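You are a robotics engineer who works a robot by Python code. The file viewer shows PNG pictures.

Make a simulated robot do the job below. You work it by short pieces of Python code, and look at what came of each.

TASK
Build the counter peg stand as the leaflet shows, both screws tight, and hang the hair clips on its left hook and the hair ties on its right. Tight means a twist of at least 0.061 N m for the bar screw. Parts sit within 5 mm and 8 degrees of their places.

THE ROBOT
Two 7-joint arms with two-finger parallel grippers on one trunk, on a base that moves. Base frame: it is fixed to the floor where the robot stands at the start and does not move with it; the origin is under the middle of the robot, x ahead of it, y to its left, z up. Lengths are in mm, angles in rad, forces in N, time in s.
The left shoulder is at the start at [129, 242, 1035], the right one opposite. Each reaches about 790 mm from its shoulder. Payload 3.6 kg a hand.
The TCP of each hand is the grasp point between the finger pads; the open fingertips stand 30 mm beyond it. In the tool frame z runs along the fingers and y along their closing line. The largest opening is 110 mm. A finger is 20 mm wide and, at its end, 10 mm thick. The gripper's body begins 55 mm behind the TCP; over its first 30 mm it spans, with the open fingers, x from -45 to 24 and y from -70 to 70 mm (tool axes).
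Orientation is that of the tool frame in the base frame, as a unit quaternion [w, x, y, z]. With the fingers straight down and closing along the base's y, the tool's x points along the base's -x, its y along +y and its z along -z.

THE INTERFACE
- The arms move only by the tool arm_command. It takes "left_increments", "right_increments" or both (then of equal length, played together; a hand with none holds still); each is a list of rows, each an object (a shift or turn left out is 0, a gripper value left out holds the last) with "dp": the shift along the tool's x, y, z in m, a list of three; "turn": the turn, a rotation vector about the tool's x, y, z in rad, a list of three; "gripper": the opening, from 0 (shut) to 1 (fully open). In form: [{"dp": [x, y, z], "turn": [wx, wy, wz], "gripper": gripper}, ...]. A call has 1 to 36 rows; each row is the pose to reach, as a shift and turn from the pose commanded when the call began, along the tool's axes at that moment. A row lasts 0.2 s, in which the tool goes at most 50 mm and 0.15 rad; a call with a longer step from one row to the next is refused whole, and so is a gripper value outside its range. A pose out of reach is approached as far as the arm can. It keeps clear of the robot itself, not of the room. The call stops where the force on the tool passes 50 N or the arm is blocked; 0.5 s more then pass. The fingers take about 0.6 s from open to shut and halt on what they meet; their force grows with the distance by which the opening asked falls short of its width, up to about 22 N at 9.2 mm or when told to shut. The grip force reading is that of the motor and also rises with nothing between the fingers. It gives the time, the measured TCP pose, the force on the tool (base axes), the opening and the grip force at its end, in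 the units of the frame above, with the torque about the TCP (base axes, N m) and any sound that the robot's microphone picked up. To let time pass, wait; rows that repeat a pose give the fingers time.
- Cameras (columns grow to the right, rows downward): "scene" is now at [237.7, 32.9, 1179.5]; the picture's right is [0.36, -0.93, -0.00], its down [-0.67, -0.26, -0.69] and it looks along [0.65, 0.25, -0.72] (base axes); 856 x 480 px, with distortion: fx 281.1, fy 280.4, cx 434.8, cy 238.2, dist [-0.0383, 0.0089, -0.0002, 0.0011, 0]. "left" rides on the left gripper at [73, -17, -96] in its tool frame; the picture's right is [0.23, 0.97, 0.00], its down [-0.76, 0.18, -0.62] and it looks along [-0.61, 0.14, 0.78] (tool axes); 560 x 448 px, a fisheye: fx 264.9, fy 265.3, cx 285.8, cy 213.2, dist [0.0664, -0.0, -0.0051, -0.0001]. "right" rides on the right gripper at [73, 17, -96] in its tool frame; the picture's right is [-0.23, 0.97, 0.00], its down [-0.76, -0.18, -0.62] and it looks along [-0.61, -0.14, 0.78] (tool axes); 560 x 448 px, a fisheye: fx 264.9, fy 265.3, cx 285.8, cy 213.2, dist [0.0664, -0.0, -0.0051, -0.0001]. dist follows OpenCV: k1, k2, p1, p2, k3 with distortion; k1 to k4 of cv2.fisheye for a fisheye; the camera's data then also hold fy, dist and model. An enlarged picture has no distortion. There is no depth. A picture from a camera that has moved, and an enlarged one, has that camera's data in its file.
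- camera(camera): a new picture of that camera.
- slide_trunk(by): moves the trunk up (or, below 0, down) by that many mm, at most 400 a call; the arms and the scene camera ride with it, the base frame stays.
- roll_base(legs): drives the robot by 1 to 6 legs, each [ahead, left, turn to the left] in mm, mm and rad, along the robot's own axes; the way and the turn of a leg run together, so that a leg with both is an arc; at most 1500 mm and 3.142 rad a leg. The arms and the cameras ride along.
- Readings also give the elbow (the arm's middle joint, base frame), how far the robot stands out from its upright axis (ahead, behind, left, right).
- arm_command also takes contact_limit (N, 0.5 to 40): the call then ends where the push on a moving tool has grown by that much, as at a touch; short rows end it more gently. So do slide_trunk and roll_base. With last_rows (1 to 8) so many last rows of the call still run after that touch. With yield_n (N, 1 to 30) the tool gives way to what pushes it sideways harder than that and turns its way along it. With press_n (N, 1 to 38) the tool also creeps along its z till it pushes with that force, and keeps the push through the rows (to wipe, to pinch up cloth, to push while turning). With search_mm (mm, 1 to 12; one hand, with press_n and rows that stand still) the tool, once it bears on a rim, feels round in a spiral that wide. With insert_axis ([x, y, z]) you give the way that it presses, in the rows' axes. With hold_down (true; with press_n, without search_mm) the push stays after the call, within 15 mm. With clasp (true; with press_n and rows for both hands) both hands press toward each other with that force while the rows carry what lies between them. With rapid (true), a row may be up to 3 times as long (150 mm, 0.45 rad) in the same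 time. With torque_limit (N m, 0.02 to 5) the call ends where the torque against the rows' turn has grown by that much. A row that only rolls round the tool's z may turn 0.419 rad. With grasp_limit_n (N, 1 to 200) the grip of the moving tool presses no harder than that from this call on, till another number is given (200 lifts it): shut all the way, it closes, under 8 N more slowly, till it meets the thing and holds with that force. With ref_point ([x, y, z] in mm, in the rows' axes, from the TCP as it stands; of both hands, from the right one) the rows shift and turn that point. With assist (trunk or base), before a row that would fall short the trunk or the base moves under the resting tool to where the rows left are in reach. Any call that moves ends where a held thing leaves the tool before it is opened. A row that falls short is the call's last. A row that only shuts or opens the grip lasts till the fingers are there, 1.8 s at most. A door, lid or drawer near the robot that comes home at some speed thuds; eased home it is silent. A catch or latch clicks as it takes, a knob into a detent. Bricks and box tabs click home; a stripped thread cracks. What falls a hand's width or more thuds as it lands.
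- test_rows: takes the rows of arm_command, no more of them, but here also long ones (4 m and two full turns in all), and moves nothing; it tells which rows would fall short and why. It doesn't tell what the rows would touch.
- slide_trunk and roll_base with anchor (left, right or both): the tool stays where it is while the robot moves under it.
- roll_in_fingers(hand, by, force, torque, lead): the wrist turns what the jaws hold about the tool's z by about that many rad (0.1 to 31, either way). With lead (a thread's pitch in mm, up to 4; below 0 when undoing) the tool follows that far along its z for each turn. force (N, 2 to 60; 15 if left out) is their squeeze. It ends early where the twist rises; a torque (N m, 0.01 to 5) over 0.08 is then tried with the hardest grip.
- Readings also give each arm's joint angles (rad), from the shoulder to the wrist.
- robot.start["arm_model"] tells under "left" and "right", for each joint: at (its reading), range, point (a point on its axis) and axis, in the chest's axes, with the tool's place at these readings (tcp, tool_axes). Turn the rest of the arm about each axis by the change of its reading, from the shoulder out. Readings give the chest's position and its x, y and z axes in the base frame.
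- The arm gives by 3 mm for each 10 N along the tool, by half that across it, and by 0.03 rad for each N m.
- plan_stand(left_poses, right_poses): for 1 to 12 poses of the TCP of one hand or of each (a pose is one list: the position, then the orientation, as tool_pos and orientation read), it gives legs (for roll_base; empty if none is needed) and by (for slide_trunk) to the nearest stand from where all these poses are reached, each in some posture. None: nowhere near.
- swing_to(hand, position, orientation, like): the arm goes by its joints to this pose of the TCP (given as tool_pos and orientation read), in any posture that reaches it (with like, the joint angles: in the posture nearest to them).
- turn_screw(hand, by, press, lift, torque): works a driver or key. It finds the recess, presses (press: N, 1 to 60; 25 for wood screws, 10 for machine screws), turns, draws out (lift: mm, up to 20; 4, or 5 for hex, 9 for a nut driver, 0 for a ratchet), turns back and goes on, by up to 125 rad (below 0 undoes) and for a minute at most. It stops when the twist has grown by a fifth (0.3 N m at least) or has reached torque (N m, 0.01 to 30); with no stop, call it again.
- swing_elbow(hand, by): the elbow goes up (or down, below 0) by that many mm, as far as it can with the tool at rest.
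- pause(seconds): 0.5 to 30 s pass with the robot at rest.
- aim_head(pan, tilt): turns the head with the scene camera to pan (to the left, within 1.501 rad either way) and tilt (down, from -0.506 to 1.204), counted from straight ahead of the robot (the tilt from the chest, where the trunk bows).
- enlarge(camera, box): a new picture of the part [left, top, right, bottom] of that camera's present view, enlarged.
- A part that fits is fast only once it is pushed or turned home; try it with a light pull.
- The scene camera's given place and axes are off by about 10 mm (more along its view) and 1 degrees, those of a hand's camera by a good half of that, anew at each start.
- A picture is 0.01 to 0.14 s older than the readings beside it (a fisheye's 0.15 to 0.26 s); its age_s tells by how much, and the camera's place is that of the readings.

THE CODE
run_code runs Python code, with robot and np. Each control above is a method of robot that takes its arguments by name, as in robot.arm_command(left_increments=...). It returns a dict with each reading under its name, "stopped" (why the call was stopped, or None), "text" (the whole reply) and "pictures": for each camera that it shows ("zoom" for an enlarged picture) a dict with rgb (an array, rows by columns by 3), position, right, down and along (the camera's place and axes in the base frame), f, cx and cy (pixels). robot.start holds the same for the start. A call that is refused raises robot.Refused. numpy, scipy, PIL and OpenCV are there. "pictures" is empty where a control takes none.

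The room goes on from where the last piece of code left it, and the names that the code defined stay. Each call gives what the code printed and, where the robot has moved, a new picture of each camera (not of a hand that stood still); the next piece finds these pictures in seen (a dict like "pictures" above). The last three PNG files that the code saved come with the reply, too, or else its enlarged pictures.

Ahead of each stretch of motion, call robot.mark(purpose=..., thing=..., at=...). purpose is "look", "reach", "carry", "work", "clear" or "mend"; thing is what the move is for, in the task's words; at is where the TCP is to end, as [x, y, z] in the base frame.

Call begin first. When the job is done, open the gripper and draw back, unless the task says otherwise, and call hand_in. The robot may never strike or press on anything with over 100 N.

Request:
begin()

```text
The code runs in /workdir/runs/start0.
clock: 0.0
left_tool_pos: [313.5, 477.0, 1063.6]
left_orientation: [-0.001, 0.0, 1.0, 0.001]
left_wrist_force: [-0.2, -0.3, -0.3]
left_wrist_torque: [-0.01, 0.02, 0.01]
left_gripper_width: 109.9
left_gripper_force: 0.0
left_joint angles: [2.204, -0.12, 1.052, 2.019, 0.084, 2.428, 0.133]
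left_elbow: [421.2, 226.3, 1147.8]
right_tool_pos: [347.6, 3.8, 1119.2]
right_orientation: [-0.002, 0.001, 1.0, 0.0]
right_wrist_force: [-0.2, -0.6, 0.2]
right_wrist_torque: [-0.01, -0.01, -0.03]
right_gripper_width: 110.0
right_gripper_force: 0.1
right_joint angles: [2.578, 0.201, -1.344, 1.756, -1.581, 2.176, -2.197]
right_elbow: [365.5, -275.8, 1239.2]
trunk travel left (down, up): [-155.0, 609.0]
robot x, y, heading: [-1.8, -3.5, -0.002]
stands out: [497.0, 270.0, 546.0, 333.0]
chest position: [111.3, 0.4, 1042.3]
chest axes: [[0.9516, 0.0, -0.3074], [0.0, 1.0, -0.0001], [0.3074, 0.0001, 0.9516]]
head pan, tilt: [0.37, 0.806]
at 0 s; pictures: scene, right, left
```

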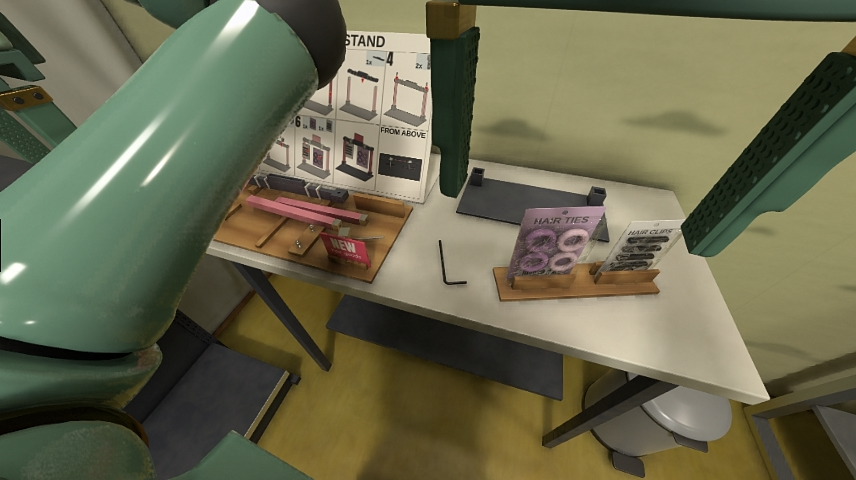

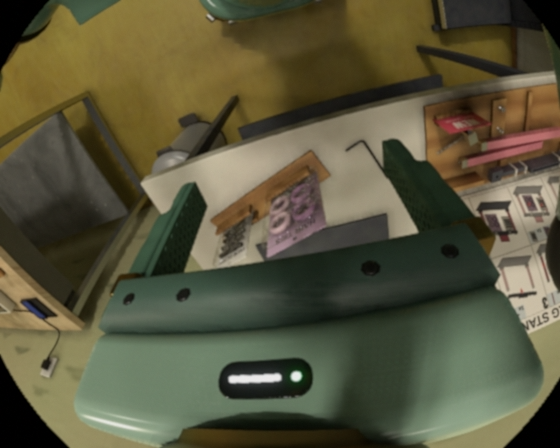

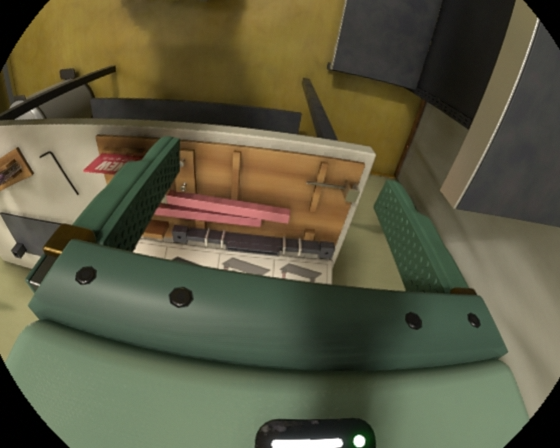

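```python
from PIL import Image
import cv2, json
print(robot.start.keys())
print({k:v for k,v in robot.start['pictures']['scene'].items() if k!='rgb'})
print({k:v for k,v in robot.start['pictures']['left'].items() if k!='rgb'})
print({k:v for k,v in robot.start['pictures']['right'].items() if k!='rgb'})
print(robot.start['arm_model'])
r=robot.enlarge(camera='scene',box=[260,20,450,210])
z=r['pictures']['zoom']; print({k:v for k,v in z.items() if k!='rgb'}, z['rgb'].shape)
r=robot.enlarge(camera='scene',box=[200,160,420,290])
r=robot.enlarge(camera='scene',box=[430,150,700,310])
```

```text
dict_keys(['stopped', 'text', 'clock', 'left_tool_pos', 'left_orientation', 'left_wrist_force', 'left_wrist_torque', 'left_gripper_width', 'left_gripper_force', 'left_joint angles', 'left_elbow', 'right_tool_pos', 'right_orientation', 'right_wrist_force', 'right_wrist_torque', 'right_gripper_width', 'right_gripper_force', 'right_joint angles', 'right_elbow', 'trunk travel left (down, up)', 'robot x, y, heading', 'stands out', 'chest position', 'chest axes', 'head pan, tilt', 'pictures', 'arm_model'])
{'position': array([ 237.7,   32.9, 1179.5]), 'right': array([ 3.612e-01, -9.325e-01, -1.000e-04]), 'down': array([-0.673 , -0.2606, -0.6922]), 'along': array([ 0.6455,  0.2501, -0.7217]), 'f': 281.1, 'cx': 434.8, 'cy': 238.2, 'fy': 280.4, 'dist': array([-0.0383,  0.0089, -0.0002,  0.0011,  0.    ]), 'model': 'radial', 'age_s': 0.033}
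{'position': array([ 240.5,  458.5, 1158.3]), 'right': array([-2.273e-01,  9.739e-01,  5.000e-04]), 'down': array([0.7608, 0.1772, 0.6243]), 'along': array([ 0.6079,  0.1423, -0.7812]), 'f': 264.9, 'cx': 285.8, 'cy': 213.2, 'fy': 265.3, 'dist': array([ 0.0664, -0.    , -0.0051, -0.0001]), 'model': 'fisheye', 'age_s': 0.17}
{'position': array([ 276.4,   22.5, 1216.9]), 'right': array([ 0.2266,  0.974 , -0.0011]), 'down': array([ 0.7629, -0.1767,  0.6219]), 'along': array([ 0.6055, -0.1418, -0.7831]), 'f': 264.9, 'cx': 285.8, 'cy': 213.2, 'fy': 265.3, 'dist': array([ 0.0664, -0.    , -0.0051, -0.0001]), 'model': 'fisheye', 'age_s': 0.195}
{'left': {'at': [2.20418, -0.12043, 1.05174, 2.0197, 0.08447, 2.42828, 0.13352], 'range': [[-1.15192, 2.96706], [-0.40143, 2.56563], [-2.56563, 2.56563], [0.03491, 2.51327], [-2.86234, 2.86234], [-2.86234, 2.86234], [-3.00197, 3.00197]], 'point': [[19.3, 173.6, 0.1], [19.3, 241.6, 0.1], [94.1, 230.3, 55.2], [262.7, 229.2, 197.1], [231.6, 313.3, 233.2], [126.6, 475.6, 264.6], [143.5, 475.7, 212.3]], 'axis': [[0.0, -1.0, -0.0001], [-0.5924, -0.0001, 0.8056], [-0.7998, 0.1202, -0.5881], [-0.5624, -0.4926, 0.6641], [0.5362, -0.8287, -0.1606], [-0.263, -0.8589, 0.4394], [-0.308, -0.0013, 0.9514]], 'slides': [False, False, False, False, False, False, False], 'tcp': [185.1, 475.9, 83.9], 'tool_axes': [[-0.9514, -0.0004, -0.308], [-0.0008, 1.0, 0.0011], [0.308, 0.0013, -0.9514]]}, 'right': {'at': [2.5775, 0.20089, -1.34478, 1.75598, -1.58144, 2.17573, -2.19772], 'range': [[-1.15192, 2.96706], [-0.40143, 2.56563], [-2.56563, 2.56563], [0.03491, 2.51327], [-2.86234, 2.86234], [-2.86234, 2.86234], [-3.00197, 3.00197]], 'point': [[19.3, -173.8, 0.1], [19.3, -241.8, 0.1], [68.3, -260.5, 77.6], [180.0, -276.3, 266.8], [177.9, -187.0, 303.8], [142.6, 4.0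, 328.7], [159.5, 4.0, 276.3]], 'axis': [[0.0, -1.0, -0.0001], [0.8455, 0.0001, -0.534], [0.5233, -0.1997, 0.8284], [-0.8478, -0.2197, 0.4826], [-0.1805, 0.9753, 0.1269], [-0.5142, 0.5076, -0.6913], [0.3068, -0.0001, -0.9518]], 'slides': [False, False, False, False, False, False, False], 'tcp': [200.9, 4.0, 147.8], 'tool_axes': [[-0.9518, -0.0006, -0.3068], [-0.0006, 1.0, -0.0003], [0.3068, -0.0001, -0.9518]]}}
{'position': array([ 237.7,   32.9, 1179.5]), 'right': array([ 3.612e-01, -9.325e-01, -1.000e-04]), 'down': array([-0.673 , -0.2606, -0.6922]), 'along': array([ 0.6455,  0.2501, -0.7217]), 'f': 681.7, 'cx': 628.6, 'cy': 547.6, 'age_s': 0.033} (479, 856, 3)
at 0 s; pictures: 002_zoom.png, 003_zoom.png, 004_zoom.png
```

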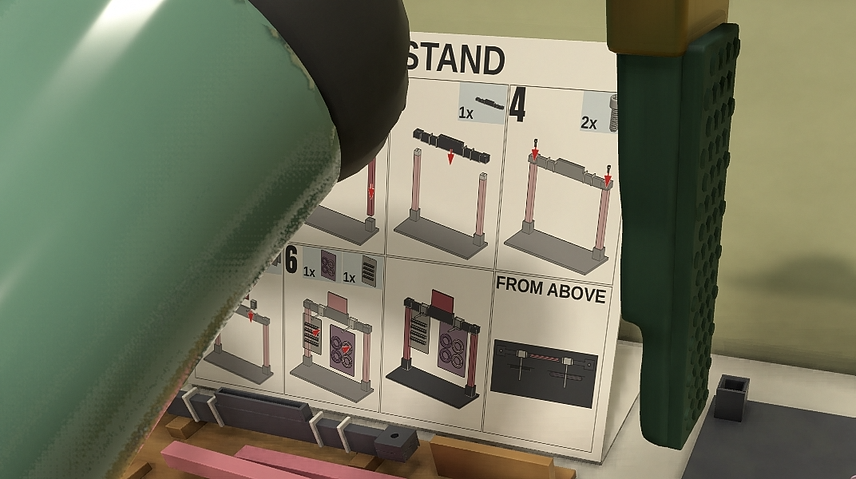

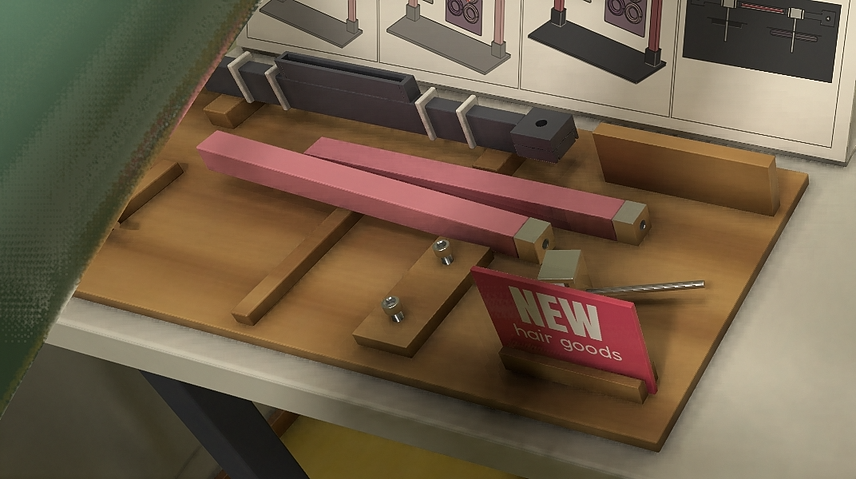

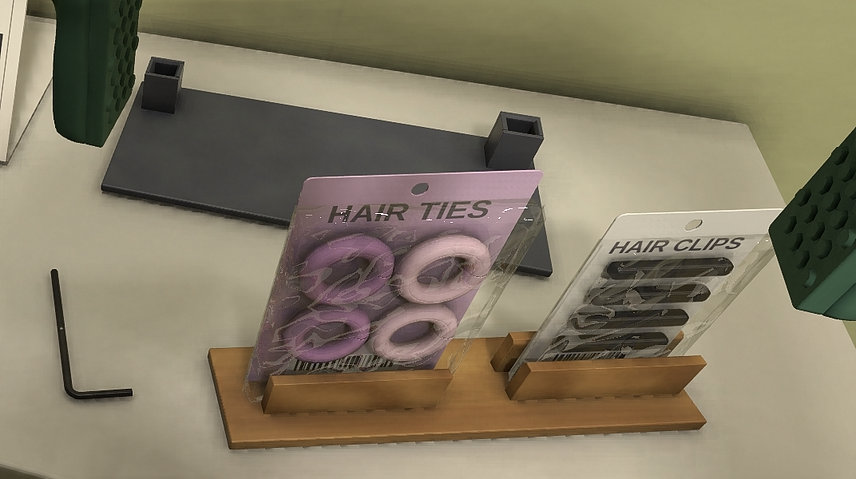

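```python
r=robot.enlarge(camera='right',box=[440,140,560,340])
r=robot.enlarge(camera='left',box=[80,120,380,300])
r=robot.enlarge(camera='scene',box=[310,110,440,200])
```

```text
at 0 s; pictures: 005_zoom.png, 006_zoom.png, 007_zoom.png
```

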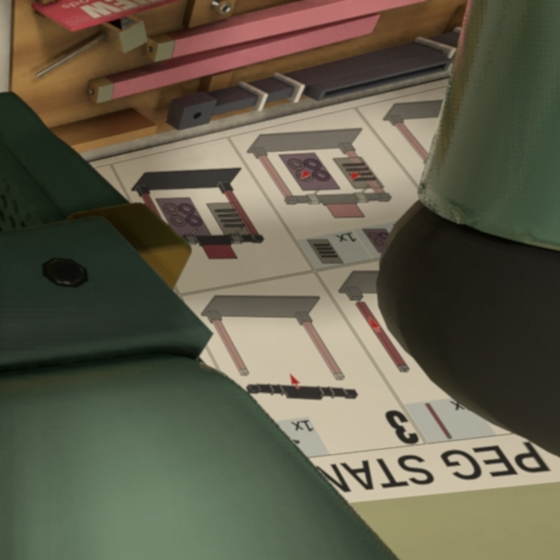

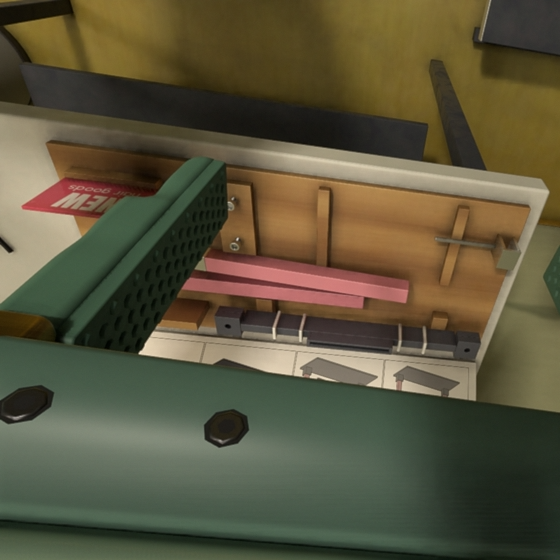

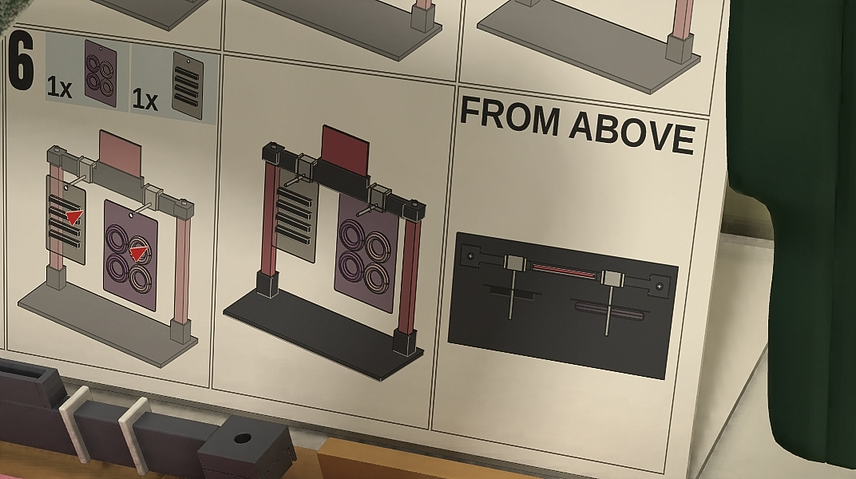

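```python
from scipy.spatial.transform import Rotation as Rot
def ray(p,u,v):
    m=p.get('model')
    fy=p.get('fy',p['f'])
    K=np.array([[p['f'],0,p['cx']],[0,fy,p['cy']],[0,0,1.]])
    pt=np.array([[[u,v]]],float)
    if m=='fisheye': x,y=cv2.fisheye.undistortPoints(pt,K,np.array(p['dist'],float))[0,0]
    elif m=='radial': x,y=cv2.undistortPoints(pt,K,np.array(p['dist'],float))[0,0]
    else: x,y=(u-p['cx'])/p['f'],(v-p['cy'])/fy
    d=x*np.array(p['right'])+y*np.array(p['down'])+np.array(p['along'])
    return np.array(p['position'],float), d/np.linalg.norm(d)
def proj(p,P):
    P=np.atleast_2d(np.array(P,float))-p['position']
    C=np.stack([P@p['right'],P@p['down'],P@p['along']],1)
    m=p.get('model'); fy=p.get('fy',p['f'])
    K=np.array([[p['f'],0,p['cx']],[0,fy,p['cy']],[0,0,1.]])
    if m=='fisheye': return cv2.fisheye.projectPoints(C[None],np.zeros(3),np.zeros(3),K,np.array(p['dist'],float))[0].reshape(-1,2)
    if m=='radial': return cv2.projectPoints(C,np.zeros(3),np.zeros(3),K,np.array(p['dist'],float))[0].reshape(-1,2)
    return np.stack([p['cx']+p['f']*C[:,0]/C[:,2],p['cy']+fy*C[:,1]/C[:,2]],1)
def tri(*obs):
    A=np.zeros((3,3));b=np.zeros(3);rs=[]
    for p,u,v in obs:
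        o,d=ray(p,u,v);M=np.eye(3)-np.outer(d,d);A+=M;b+=M@o;rs.append((o,M))
    P=np.linalg.solve(A,b)
    return P.round(1),[round(float(np.linalg.norm(M@(P-o))),1) for o,M in rs]
def onz(p,u,v,z):
    o,d=ray(p,u,v);return (o+d*(z-o[2])/d[2]).round(1)
def onplane(p,u,v,P0,n):
    o,d=ray(p,u,v);n=np.array(n,float);return (o+d*((np.array(P0)-o)@n)/(d@n)).round(1)
Z={}
def zoom(name,cam,box):
    r=robot.enlarge(camera=cam,box=[int(b) for b in box]);Z[name]=r['pictures']['zoom'];return Z[name]
S0=robot.start['pictures']
zoom('s1','scene',[280,190,480,302])
zoom('l1','left',[20,120,140,220])
zoom('r1','right',[330,80,530,220])
```

```text
at 0 s; pictures: 008_zoom.png, 009_zoom.png, 010_zoom.png
```

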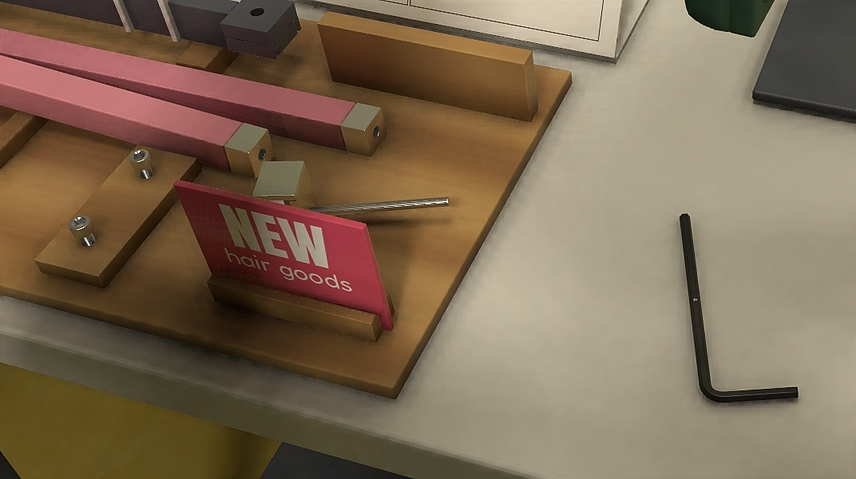

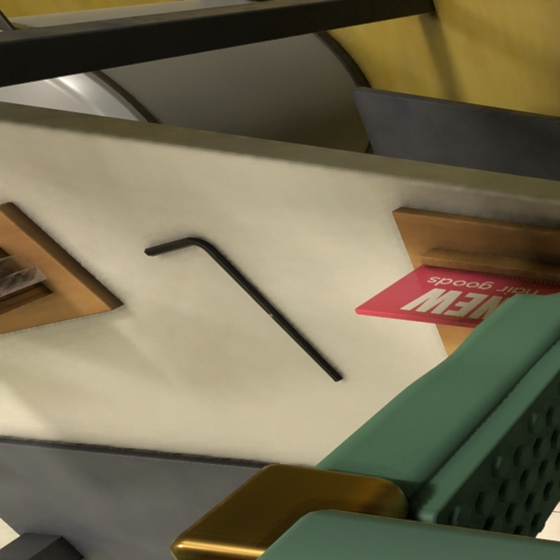

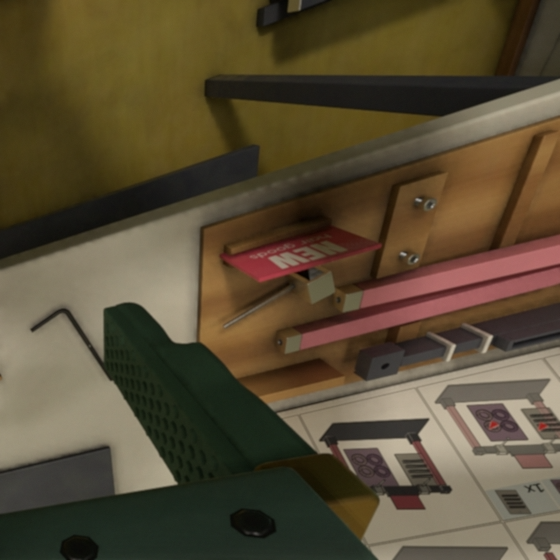

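```python
s,l,r_=Z['s1'],Z['l1'],Z['r1']
print('key long end',tri((s,685,216),(l,339,378)))
print('key short end',tri((s,797,392),(l,147,252),(r_,33,329)))
print('key short end',tri((s,797,392),(l,147,252)),tri((l,147,252),(r_,33,329)))
print('tray corner',tri((s,397,387),(l,393,211),(r_,203,227)))
print('sign top right',tri((s,365,225),(l,357,310),(r_,257,280)))
print('sign top left',tri((s,177,182),(r_,381,245)))
sc=S0['scene']
for n,(u,v) in dict(tab_fr=(752,405),tab_br=(673,190),base_fl=(457,210),base_fr=(608,241),tray_fr=(372,281)).items():
    print(n,onz(sc,u,v,750))
```

```text
key long end (array([544.2, 143.2, 828.7]), [4.0, 4.0])
key short end (array([472.7,  76.5, 833.7]), [5.6, 3.2, 2.5])
key short end (array([474.5,  75.8, 833.2]), [4.3, 4.3]) (array([470.5,  77.1, 832. ]), [0.3, 0.3])
tray corner (array([421.5, 208.6, 832. ]), [8.7, 4.6, 4.2])
sign top right (array([444.5, 221.9, 889.2]), [7.0, 3.6, 3.6])
sign top left (array([407.2, 246.8, 945.2]), [1.9, 1.9])
tab_fr [ 481.3 -341.5  750. ]
tab_br [1008.1 -333.3  750. ]
base_fl [726.3 166.4 750. ]
base_fr [ 746.7 -163.8  750. ]
tray_fr [477.1 250.5 750. ]
at 0 s; pictures: none, as the robot has not moved
```

```python
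from scipy.optimize import least_squares
AM=robot.start['arm_model']
ST=dict(robot.start)
def upd(r):
    for k,v in r.items():
        if k not in('pictures',): ST[k]=v
    return r
def q2R(q): return Rot.from_quat([q[1],q[2],q[3],q[0]]).as_matrix()
def R2q(R):
    x,y,z,w=Rot.from_matrix(R).as_quat();return [float(w),float(x),float(y),float(z)]
def fk(h,q,chest=None,full=False):
    m=AM[h];R=np.eye(3);t=np.zeros(3);pts=[]
    for i in range(7):
        p=np.array(m['point'][i]);a=np.array(m['axis'][i]);a=a/np.linalg.norm(a)
        pts.append(R@p+t)
        Ri=Rot.from_rotvec(a*(q[i]-m['at'][i])).as_matrix()
        t=t+R@(p-Ri@p);R=R@Ri
    P=R@np.array(m['tcp'])+t;T=R@np.array(m['tool_axes']).T
    cp,ca=chest if chest is not None else (ST['chest position'],ST['chest axes'])
    C=np.array(ca).T;cp=np.array(cp)
    if full: return C@P+cp,C@T,[C@p+cp for p in pts]
    return C@P+cp,C@T
def ik(h,P,R,q0,chest=None,w=2.0):
    rg=np.array(AM[h]['range']);q0=np.clip(q0,rg[:,0]+.021,rg[:,1]-.021)
    def f(q):
        p,T=fk(h,q,chest)
        return np.r_[p-P,300*Rot.from_matrix(T@R.T).as_rotvec(),w*(q-q0)]
    s=least_squares(f,q0,bounds=(rg[:,0]+.02,rg[:,1]-.02))
    return s.x,np.linalg.norm(s.fun[:6])
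def mkR(z,y):
    z=np.array(z,float);z/=np.linalg.norm(z);y=np.array(y,float);y-=z*(y@z);y/=np.linalg.norm(y)
    return np.stack([np.cross(y,z),y,z],1)
def allik(h,P,R,n=40,chest=None):
    rg=np.array(AM[h]['range']);rng=np.random.default_rng(0);out=[]
    for i in range(n):
        q,e=ik(h,np.array(P,float),R,rng.uniform(rg[:,0],rg[:,1]),chest,w=.05)
        if e<1:
            el=fk(h,q,chest,True)[2][3]; out.append((q,el,np.min(np.minimum(q-rg[:,0],rg[:,1]-q))))
    out.sort(key=lambda o:-o[2]);return out
np.set_printoptions(precision=3,suppress=True,linewidth=150)
for h in('left','right'):
    p,T,pts=fk(h,ST[h+'_joint angles'],full=True);print(p,np.array(pts).round(0))
zt=828
for n,(u,v) in dict(tab_fr=(752,405),tab_br=(673,190),base_fl=(457,210),base_fr=(608,241),tray_fr=(372,281)).items():
    print(n,onz(sc,u,v,zt))
print('sockets',onz(sc,478,170,zt+35),onz(sc,599,190,zt+35))
print('post near',onz(sc,249,198,zt+35),onz(sc,340,222,zt+35),'far',onz(sc,279,198,zt+35),onz(sc,365,216,zt+35))
print('bar',onz(sc,342,192,zt+40))
for o in allik('left',[470,380,960],mkR([0,0,-1],[1,0,0]))[:8]: print(o)
print()
for o in allik('left',[470,380,960],mkR([0,0,-1],[-1,0,0]))[:8]: print(o)
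```

```text
[ 313.152  476.425 1065.158] [[ 130.  174. 1036.]
 [ 130.  242. 1036.]
 [ 218.  231. 1066.]
 [ 422.  230. 1149.]
 [ 403.  314. 1193.]
 [ 313.  476. 1255.]
 [ 313.  476. 1200.]]
[ 347.644    4.398 1121.49 ] [[ 130. -173. 1036.]
 [ 130. -241. 1036.]
 [ 200. -260. 1095.]
 [ 364. -276. 1241.]
 [ 374. -187. 1277.]
 [ 348.    4. 1312.]
 [ 348.    4. 1256.]]
tab_fr [ 437.  -273.5  828. ]
tab_br [ 868.2 -266.8  828. ]
base_fl [637.5 142.1 828. ]
base_fr [ 654.3 -128.1  828. ]
tray_fr [433.7 211.  828. ]
sockets [733.  130.2 863. ] [ 751.3 -101.5  863. ]
post near [492.9 500.  863. ] [498.7 302.9 863. ] far [513.  446.6 863. ] [526.8 271.7 863. ]
bar [564.6 342.4 868. ]
(array([-0.438,  1.895,  0.978,  1.955, -1.964,  2.047,  1.53 ]), array([ 224.93 ,  530.124, 1114.707]), np.float64(0.558337145133367))
(array([-0.284,  1.938,  0.783,  1.955, -1.868,  1.946,  1.562]), array([ 220.448,  525.893, 1133.296]), np.float64(0.5582983784500115))
(array([-0.134,  2.011,  0.573,  1.955, -1.742,  1.814,  1.59 ]), array([ 215.352,  517.528, 1158.754]), np.float64(0.5545355438858888))
(array([-0.041,  2.089,  0.424,  1.955, -1.627,  1.697,  1.603]), array([ 211.814,  507.046, 1182.118]), np.float64(0.4761754895228725))
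(array([-0.023,  2.111,  0.39 ,  1.955,  2.552, -1.667, -0.531]), array([ 211.132,  503.835, 1188.181]), np.float64(0.3108395220068916))
(array([-0.827,  1.851,  1.443,  1.955,  2.597, -2.247, -0.084]), array([ 234.763,  533.908, 1080.7  ]), np.float64(0.2650452428515151))
(array([ 1.675,  1.24 , -0.939,  1.955, -2.58 ,  2.66 ,  1.173]), array([ 254.155,  529.49 , 1027.875]), np.float64(0.20214600472801303))
(array([ 1.813,  1.267, -1.109,  1.956,  2.715, -2.532,  0.148]), array([ 248.731,  531.863, 1041.312]), np.float64(0.14703630952573477))

(array([-0.129,  2.014,  0.566,  1.955, -1.737,  1.809, -1.551]), array([ 215.242,  517.098, 1159.795]), np.float64(0.5511341356476187))
(array([ 0.071,  2.313,  0.157,  1.955, -1.331,  1.422, -1.565]), array([ 208.837,  468.916, 1237.593]), np.float64(0.25274276431819587))
(array([ 1.697,  1.245, -0.967,  1.955, -2.555,  2.636, -1.95 ]), array([ 253.276,  529.928, 1030.157]), np.float64(0.22587465247399274))
(array([-0.381,  1.908,  0.907,  1.955,  2.547, -2.012,  2.879]), array([ 223.437,  528.812, 1121.074]), np.float64(0.12319182439415188))
(array([ 2.936, -0.216,  2.466,  1.954, -2.248, -1.134,  0.976]), array([ 302.195,  192.788, 1293.398]), np.float64(0.031450855610917205))
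(array([ 0.09 ,  2.546, -0.032,  1.955, -1.015,  1.198, -1.681]), array([ 214.899,  417.938, 1281.399]), np.float64(0.020001559688947346))
(array([ 2.823, -0.333,  2.315,  1.955,  0.419,  1.265, -2.982]), array([ 323.581,  160.253, 1268.67 ]), np.float64(0.020000029396775698))
(array([ 2.762, -0.381,  2.237,  1.954, -1.918, -1.337,  0.825]), array([ 333.683,  147.062, 1254.57 ]), np.float64(0.020000008061191066))
at 0 s; pictures: none, as the robot has not moved
```

```python
def pose(P,R): return [float(x) for x in P]+R2q(R)
Rd=mkR([0,0,-1],[0,1,0]); Rd90=mkR([0,0,-1],[1,0,0])
r=robot.plan_stand(left_poses=[pose([733,130,1080],Rd),pose([750,-100,1080],Rd),pose([500,400,860],Rd90),pose([470,330,860],Rd)])
print(r['text'])
r=robot.plan_stand(left_poses=[pose([733,130,1080],Rd),pose([742,15,1100],Rd90),pose([500,400,860],Rd90),pose([470,330,860],Rd)],right_poses=[pose([733,130,1130],Rd),pose([750,-100,1130],Rd),pose([500,120,860],Rd)])
print(r['text'])
print('shelf',tri((sc,328,327),(S0['left'],300,113)),tri((sc,562,398),(S0['right'],240,127)))
print('legs',onz(sc,328,368,0),onz(sc,547,443,0))
zoom('a','scene',[0,200,560,480])
zoom('b','scene',[380,30,480,100])
```

```text
legs: [[150.0, -75.0, 0.0], [0.0, 0.0, -0.524]]
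by: 0.0
legs: [[225.0, 75.0, 0.0]]
by: 200.0
shelf (array([528.7, 576.9, 199.8]), [11.2, 11.2]) (array([ 513.6, -179.5,  447.3]), [3.0, 3.0])
legs [452.  582.2   0. ] [ 513.5 -276.2    0. ]
at 0 s; pictures: scene, 013_zoom.png, 014_zoom.png
```

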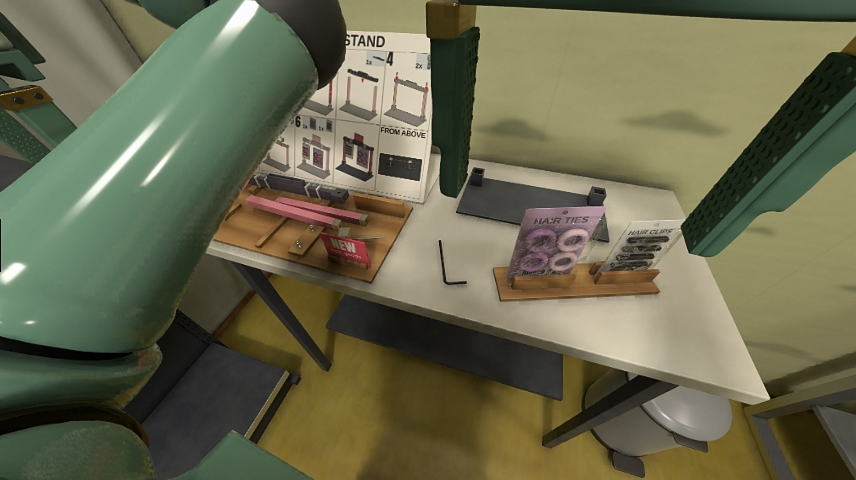

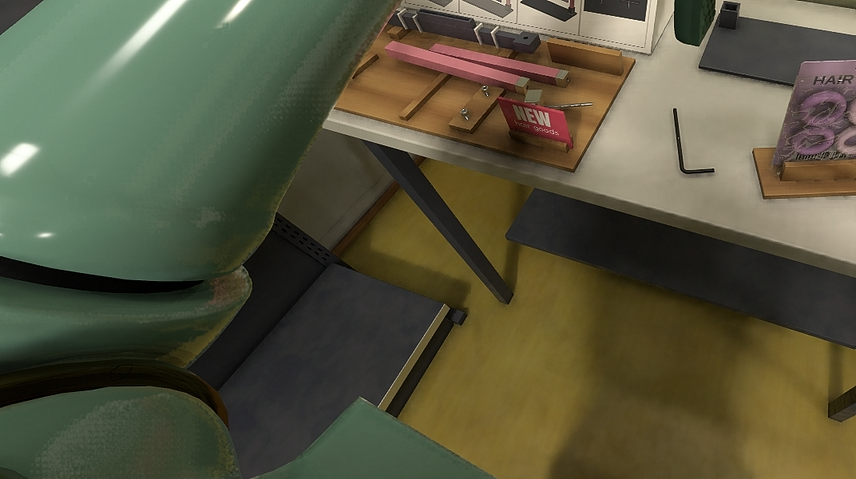

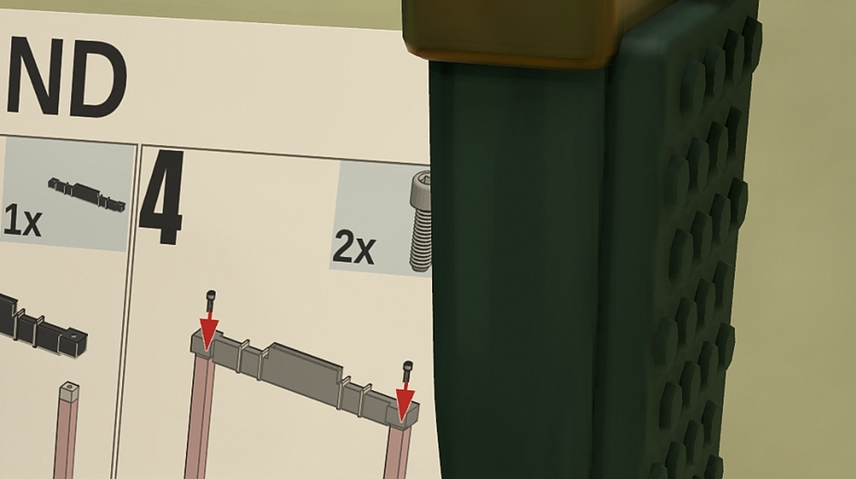

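```python
for k in('l1','r1','s1','b'): print(k,{a:b for a,b in Z[k].items() if a!='rgb'})
SN={}
def snap(name,cam,box):
    W,H=(856,480) if cam=='scene' else (560,448)
    tw,th=(142,80) if cam=='scene' else (94,94)
    tiles=[]
    xs=np.linspace(box[0],max(box[0],box[2]-tw),int(np.ceil(max(0,box[2]-box[0]-tw)/(tw*.85)))+1)
    ys=np.linspace(box[1],max(box[1],box[3]-th),int(np.ceil(max(0,box[3]-box[1]-th)/(th*.85)))+1)
    for y in ys:
        for x in xs:
            x=int(min(x,W-tw));y=int(min(y,H-th))
            tiles.append(robot.enlarge(camera=cam,box=[x,y,x+tw,y+th])['pictures']['zoom'])
    SN[name]=dict(cam=cam,tiles=tiles,st=dict(ST));return len(tiles)
def view(name,P,mm,out=None,size=(900,700),up=None):
    """virtual pinhole picture centred on P, mm wide at P"""
    tiles=SN[name]['tiles'];t0=tiles[0];o=np.array(t0['position'],float)
    a=np.array(P,float)-o;D=np.linalg.norm(a);a/=D
    r=np.array(t0['right'],float) if up is None else np.cross(a,up)
    r=r-a*(r@a);r/=np.linalg.norm(r);d=np.cross(a,r)
    W,H=size;f=W*D/mm
    v=dict(position=o,right=r,down=d,along=a,f=f,cx=W/2,cy=H/2,snap=name)
    uu,vv=np.meshgrid(np.arange(W),np.arange(H))
    dirs=((uu-W/2)/f)[...,None]*r+((vv-H/2)/f)[...,None]*d+a
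    img=np.zeros((H,W,3),np.uint8);best=np.zeros((H,W))
    for t in tiles:
        zc=dirs@t['along'];zc=np.where(zc>1e-3,zc,1e-3)
        x=t['cx']+t['f']*(dirs@t['right'])/zc;y=t['cy']+t['f']*(dirs@t['down'])/zc
        h,w=t['rgb'].shape[:2];m=np.minimum(np.minimum(x,w-1-x),np.minimum(y,h-1-y))
        ok=m>best
        if ok.any():
            im=cv2.remap(np.ascontiguousarray(t['rgb']),x.astype(np.float32),y.astype(np.float32),cv2.INTER_CUBIC)
            img[ok]=im[ok];best[ok]=m[ok]
    v['rgb']=img
    if out: Z[out]=v;Image.fromarray(img).save(out+'.png')
    return v
print(snap('A','scene',[200,20,720,320]))
print(snap('AL','left',[0,120,380,300]),snap('AR','right',[190,90,560,290]))
view('A',[520,330,850],200,'A1');view('A',[733,130,850],100,'A2');view('AL',[500,560,850],200,'A3');
```

```text
l1 {'position': array([ 240.5,  458.5, 1158.3]), 'right': array([-0.227,  0.974,  0.001]), 'down': array([0.761, 0.177, 0.624]), 'along': array([ 0.608,  0.142, -0.781]), 'f': 639.4, 'cx': 943.1, 'cy': 433.6, 'age_s': 0.17}
r1 {'position': array([ 276.4,   22.5, 1216.9]), 'right': array([ 0.227,  0.974, -0.001]), 'down': array([ 0.763, -0.177,  0.622]), 'along': array([ 0.606, -0.142, -0.783]), 'f': 478.5, 'cx': -80.7, 'cy': 446.1, 'age_s': 0.195}
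s1 {'position': array([ 237.7,   32.9, 1179.5]), 'right': array([ 0.361, -0.932, -0.   ]), 'down': array([-0.673, -0.261, -0.692]), 'along': array([ 0.645,  0.25 , -0.722]), 'f': 1182.8, 'cx': 663.1, 'cy': 206.1, 'age_s': 0.033}
b {'position': array([ 237.7,   32.9, 1179.5]), 'right': array([ 0.361, -0.932, -0.   ]), 'down': array([-0.673, -0.261, -0.692]), 'along': array([ 0.645,  0.25 , -0.722]), 'f': 1838.0, 'cx': 461.2, 'cy': 1392.8, 'age_s': 0.033}
25
15 15
at 0 s; pictures: A1.png, A2.png, A3.png
```

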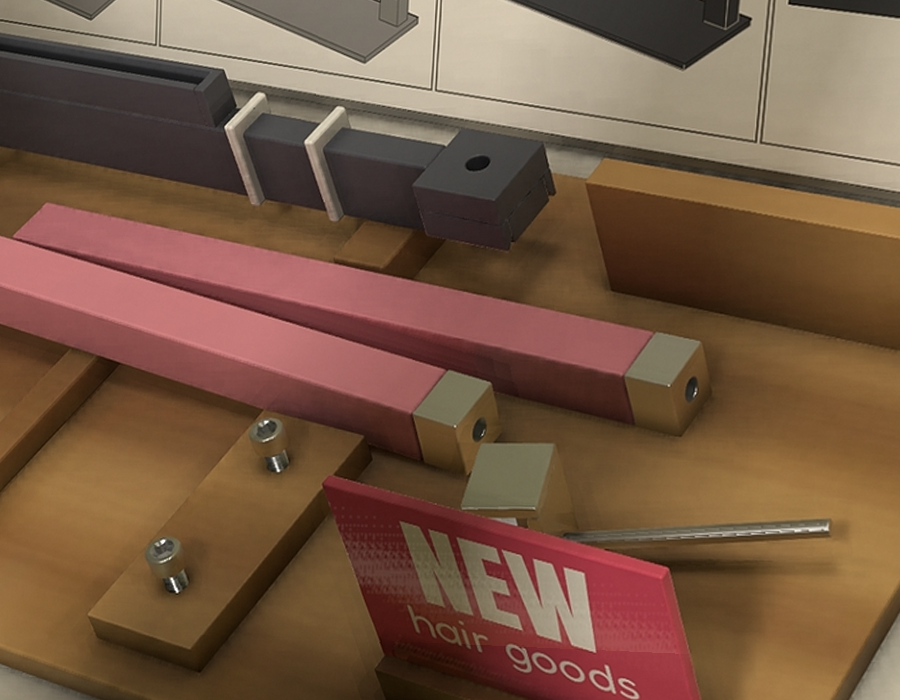

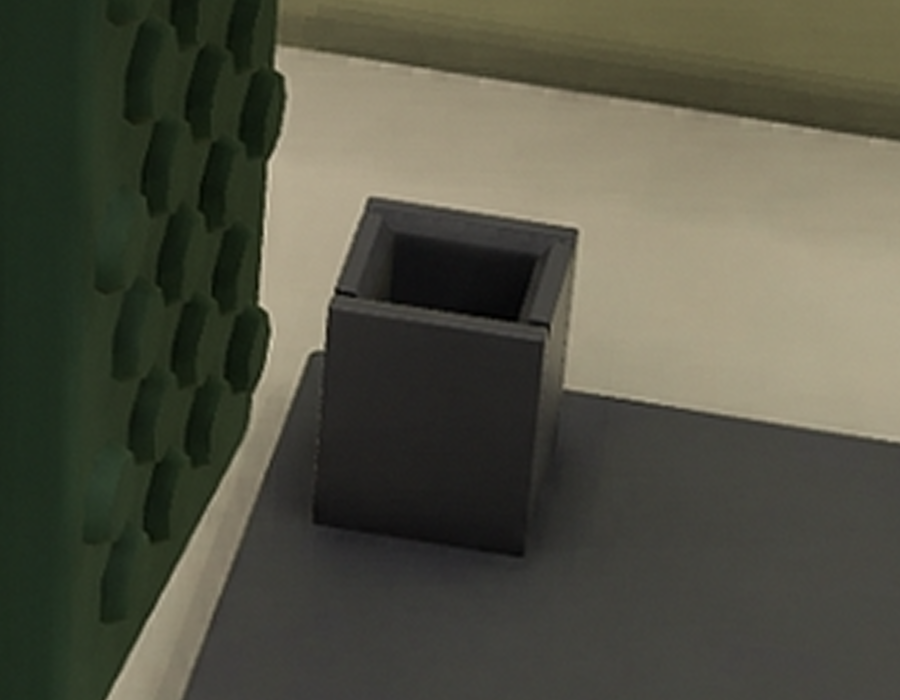

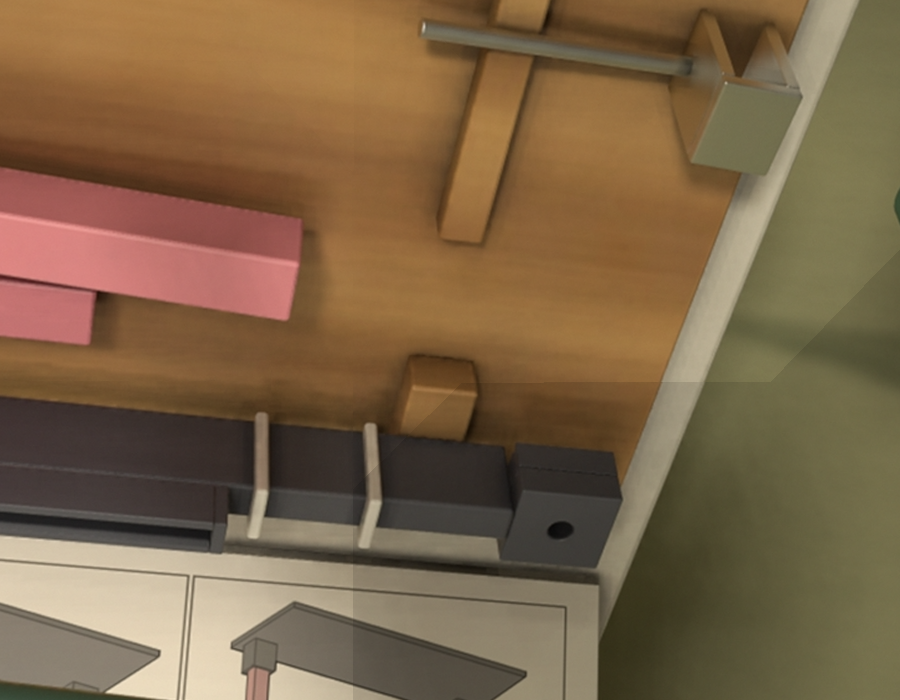

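```python
robot.mark(purpose='reach',thing='post',at=[313,477,1263])
r=upd(robot.slide_trunk(by=200));print(r['text'])
```

```text
clock: 3.0
left_tool_pos: [315.6, 476.3, 1262.8]
left_orientation: [-0.001, -0.001, 1.0, 0.001]
left_wrist_force: [-0.6, -0.3, 0.3]
left_wrist_torque: [-0.02, -0.02, 0.0]
left_gripper_width: 109.9
left_gripper_force: 0.0
left_joint angles: [1.955, -0.169, 1.115, 1.845, 0.115, 2.55, 0.293]
left_elbow: [351.7, 214.9, 1334.5]
right_tool_pos: [349.4, 4.6, 1319.8]
right_orientation: [-0.003, 0.002, 1.0, -0.001]
right_wrist_force: [0.0, 0.0, -0.5]
right_wrist_torque: [0.04, 0.01, 0.03]
right_gripper_width: 110.0
right_gripper_force: 0.1
right_joint angles: [2.424, 0.188, -1.566, 1.553, -1.56, 2.126, -2.452]
right_elbow: [286.3, -271.2, 1450.7]
trunk travel left (down, up): [-355.0, 409.0]
robot x, y, heading: [-1.7, -3.5, -0.002]
stands out: [423.0, 270.0, 546.0, 326.0]
chest position: [39.7, 0.4, 1238.5]
chest axes: [[0.9944, 0.0, -0.106], [0.0, 1.0, -0.0003], [0.106, 0.0003, 0.9944]]
head pan, tilt: [0.37, 0.806]
at 3 s; pictures: scene, right, left
```

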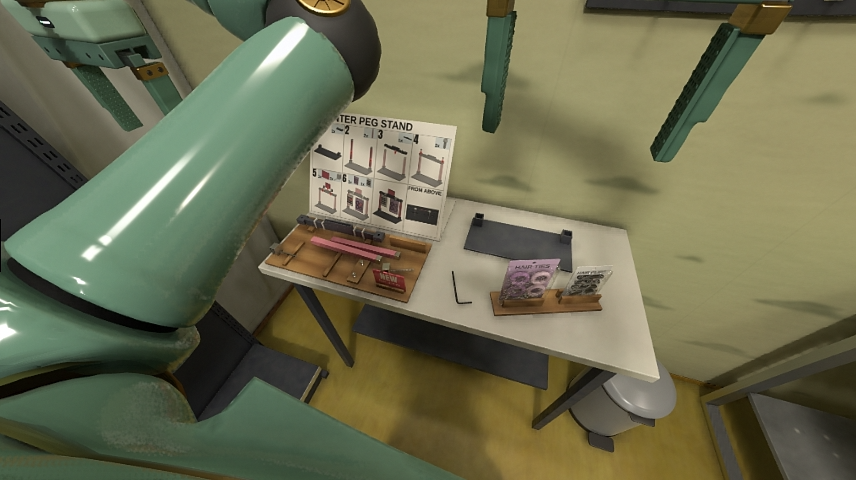

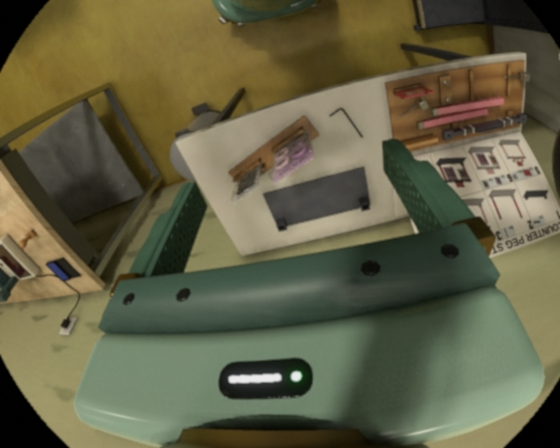

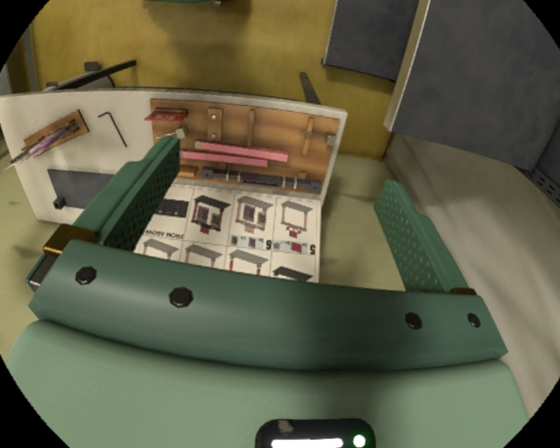

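```python
print(snap('B','scene',[250,100,680,390]),snap('BL','left',[0,80,360,290]),snap('BR','right',[170,40,560,270]))
zoom('a','scene',[300,115,460,185]);zoom('b','scene',[300,165,450,230])
view('BL',[600,560,930],250,'B3',up=[0,0,1]);
Image.fromarray(Z['a']['rgb']).save('B1.png');Image.fromarray(Z['b']['rgb']).save('B2.png')
```

```text
20 15 15
at 3 s; pictures: B3.png, B1.png, B2.png
```

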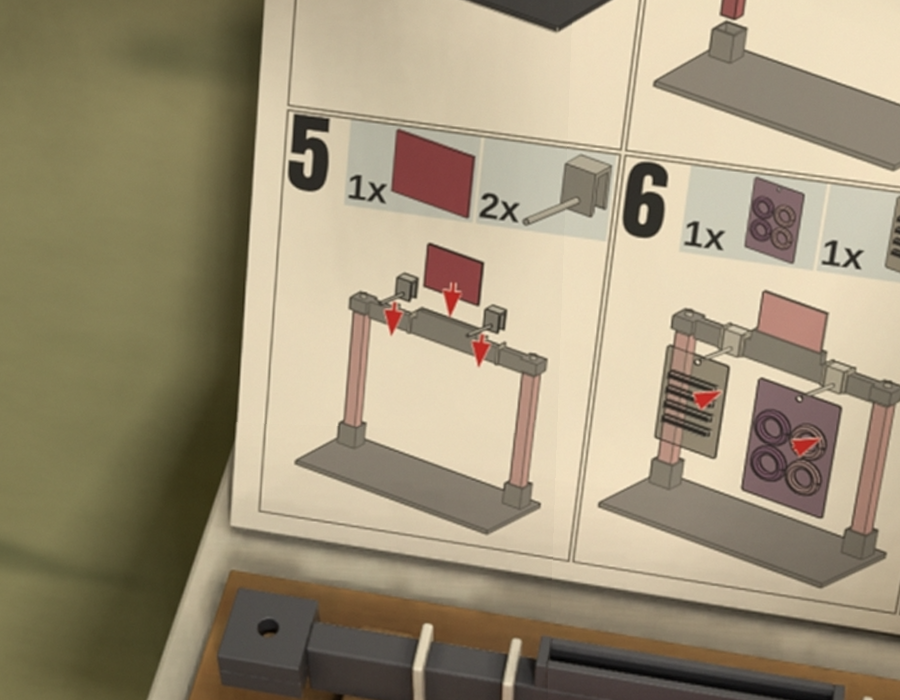

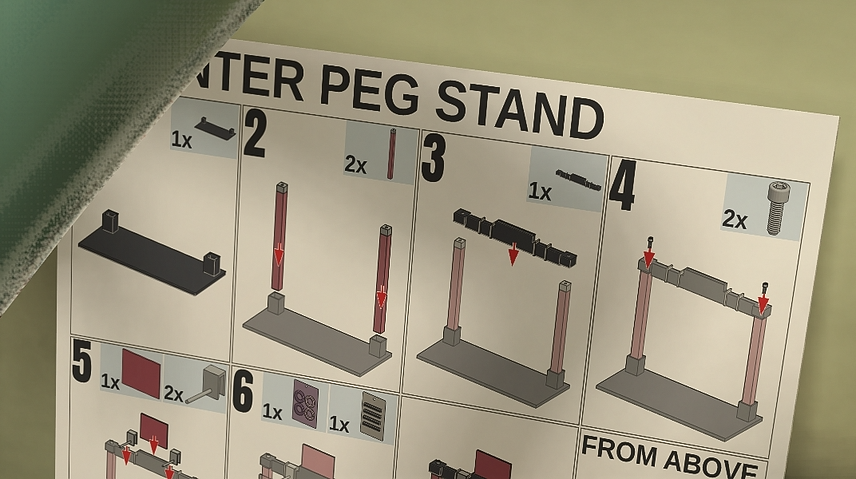

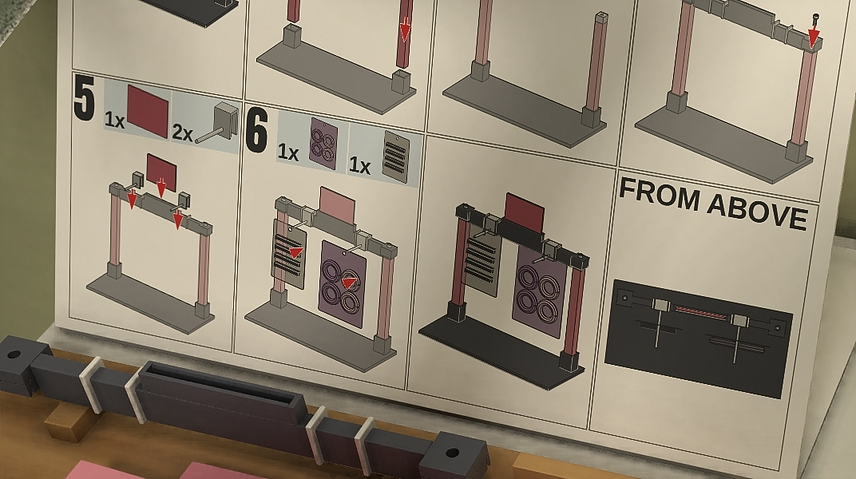

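```python
for n,h in(('AL','left'),('BL','left'),('AR','right'),('BR','right')):
    t=SN[n]['tiles'][0];st=SN[n]['st'];R=q2R(st[h+'_orientation'])
    print(n,R.T@(t['position']-st[h+'_tool_pos']),R.T@t['right'],R.T@t['along'],st[h+'_orientation'],st[h+'_tool_pos'])
for n in 'AB':
    t=SN[n]['tiles'][0];st=SN[n]['st'];C=np.array(st['chest axes'])
    print(n,C@(t['position']-st['chest position']),C@t['right'],C@t['along'],t['position'])
for i in range(3):
    r=robot.camera(camera='left');print(r.keys(),r['pictures']['left']['position'],r.get('left_tool_pos'))
view('BL',[500,420,850],480,'B1',size=(1400,800),up=[1,0,0]);view('B',[500,420,850],480,'B2',size=(1400,800),up=[1,0,0]);view('BR',[600,0,850],520,'B3',size=(1200,900),up=[1,0,0]);
```

```text
AL [ 73.189 -18.311 -94.591] [0.227 0.974 0.002] [-0.609  0.141  0.78 ] [-0.001, 0.0, 1.0, 0.001] [313.5, 477.0, 1063.6]
BL [ 71.426 -17.267 -95.292] [ 0.227  0.974 -0.   ] [-0.606  0.141  0.783] [-0.001, -0.001, 1.0, 0.001] [315.6, 476.3, 1262.8]
AR [ 71.627  18.557 -97.414] [-0.225  0.974  0.   ] [-0.609 -0.141  0.781] [-0.002, 0.001, 1.0, 0.0] [347.6, 3.8, 1119.2]
BR [ 72.339  16.321 -95.201] [-0.223  0.975  0.001] [-0.607 -0.14   0.782] [-0.003, 0.002, 1.0, -0.001] [349.4, 4.6, 1319.8]
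A [ 78.107  32.486 169.418] [ 0.344 -0.932  0.111] [ 0.836  0.25  -0.488] [ 237.7   32.9 1179.5]
B [ 89.362  32.657 155.161] [ 0.359 -0.932  0.038] [ 0.718  0.25  -0.65 ] [ 145.    33.1 1383.3]
dict_keys(['stopped', 'text', 'taken', 'pictures']) [ 244.4  458.7 1358.2] None
dict_keys(['stopped', 'text', 'taken', 'pictures']) [ 244.4  458.7 1358.2] None
dict_keys(['stopped', 'text', 'taken', 'pictures']) [ 244.4  458.7 1358.2] None
at 3 s; pictures: B1.png, B2.png, B3.png
```

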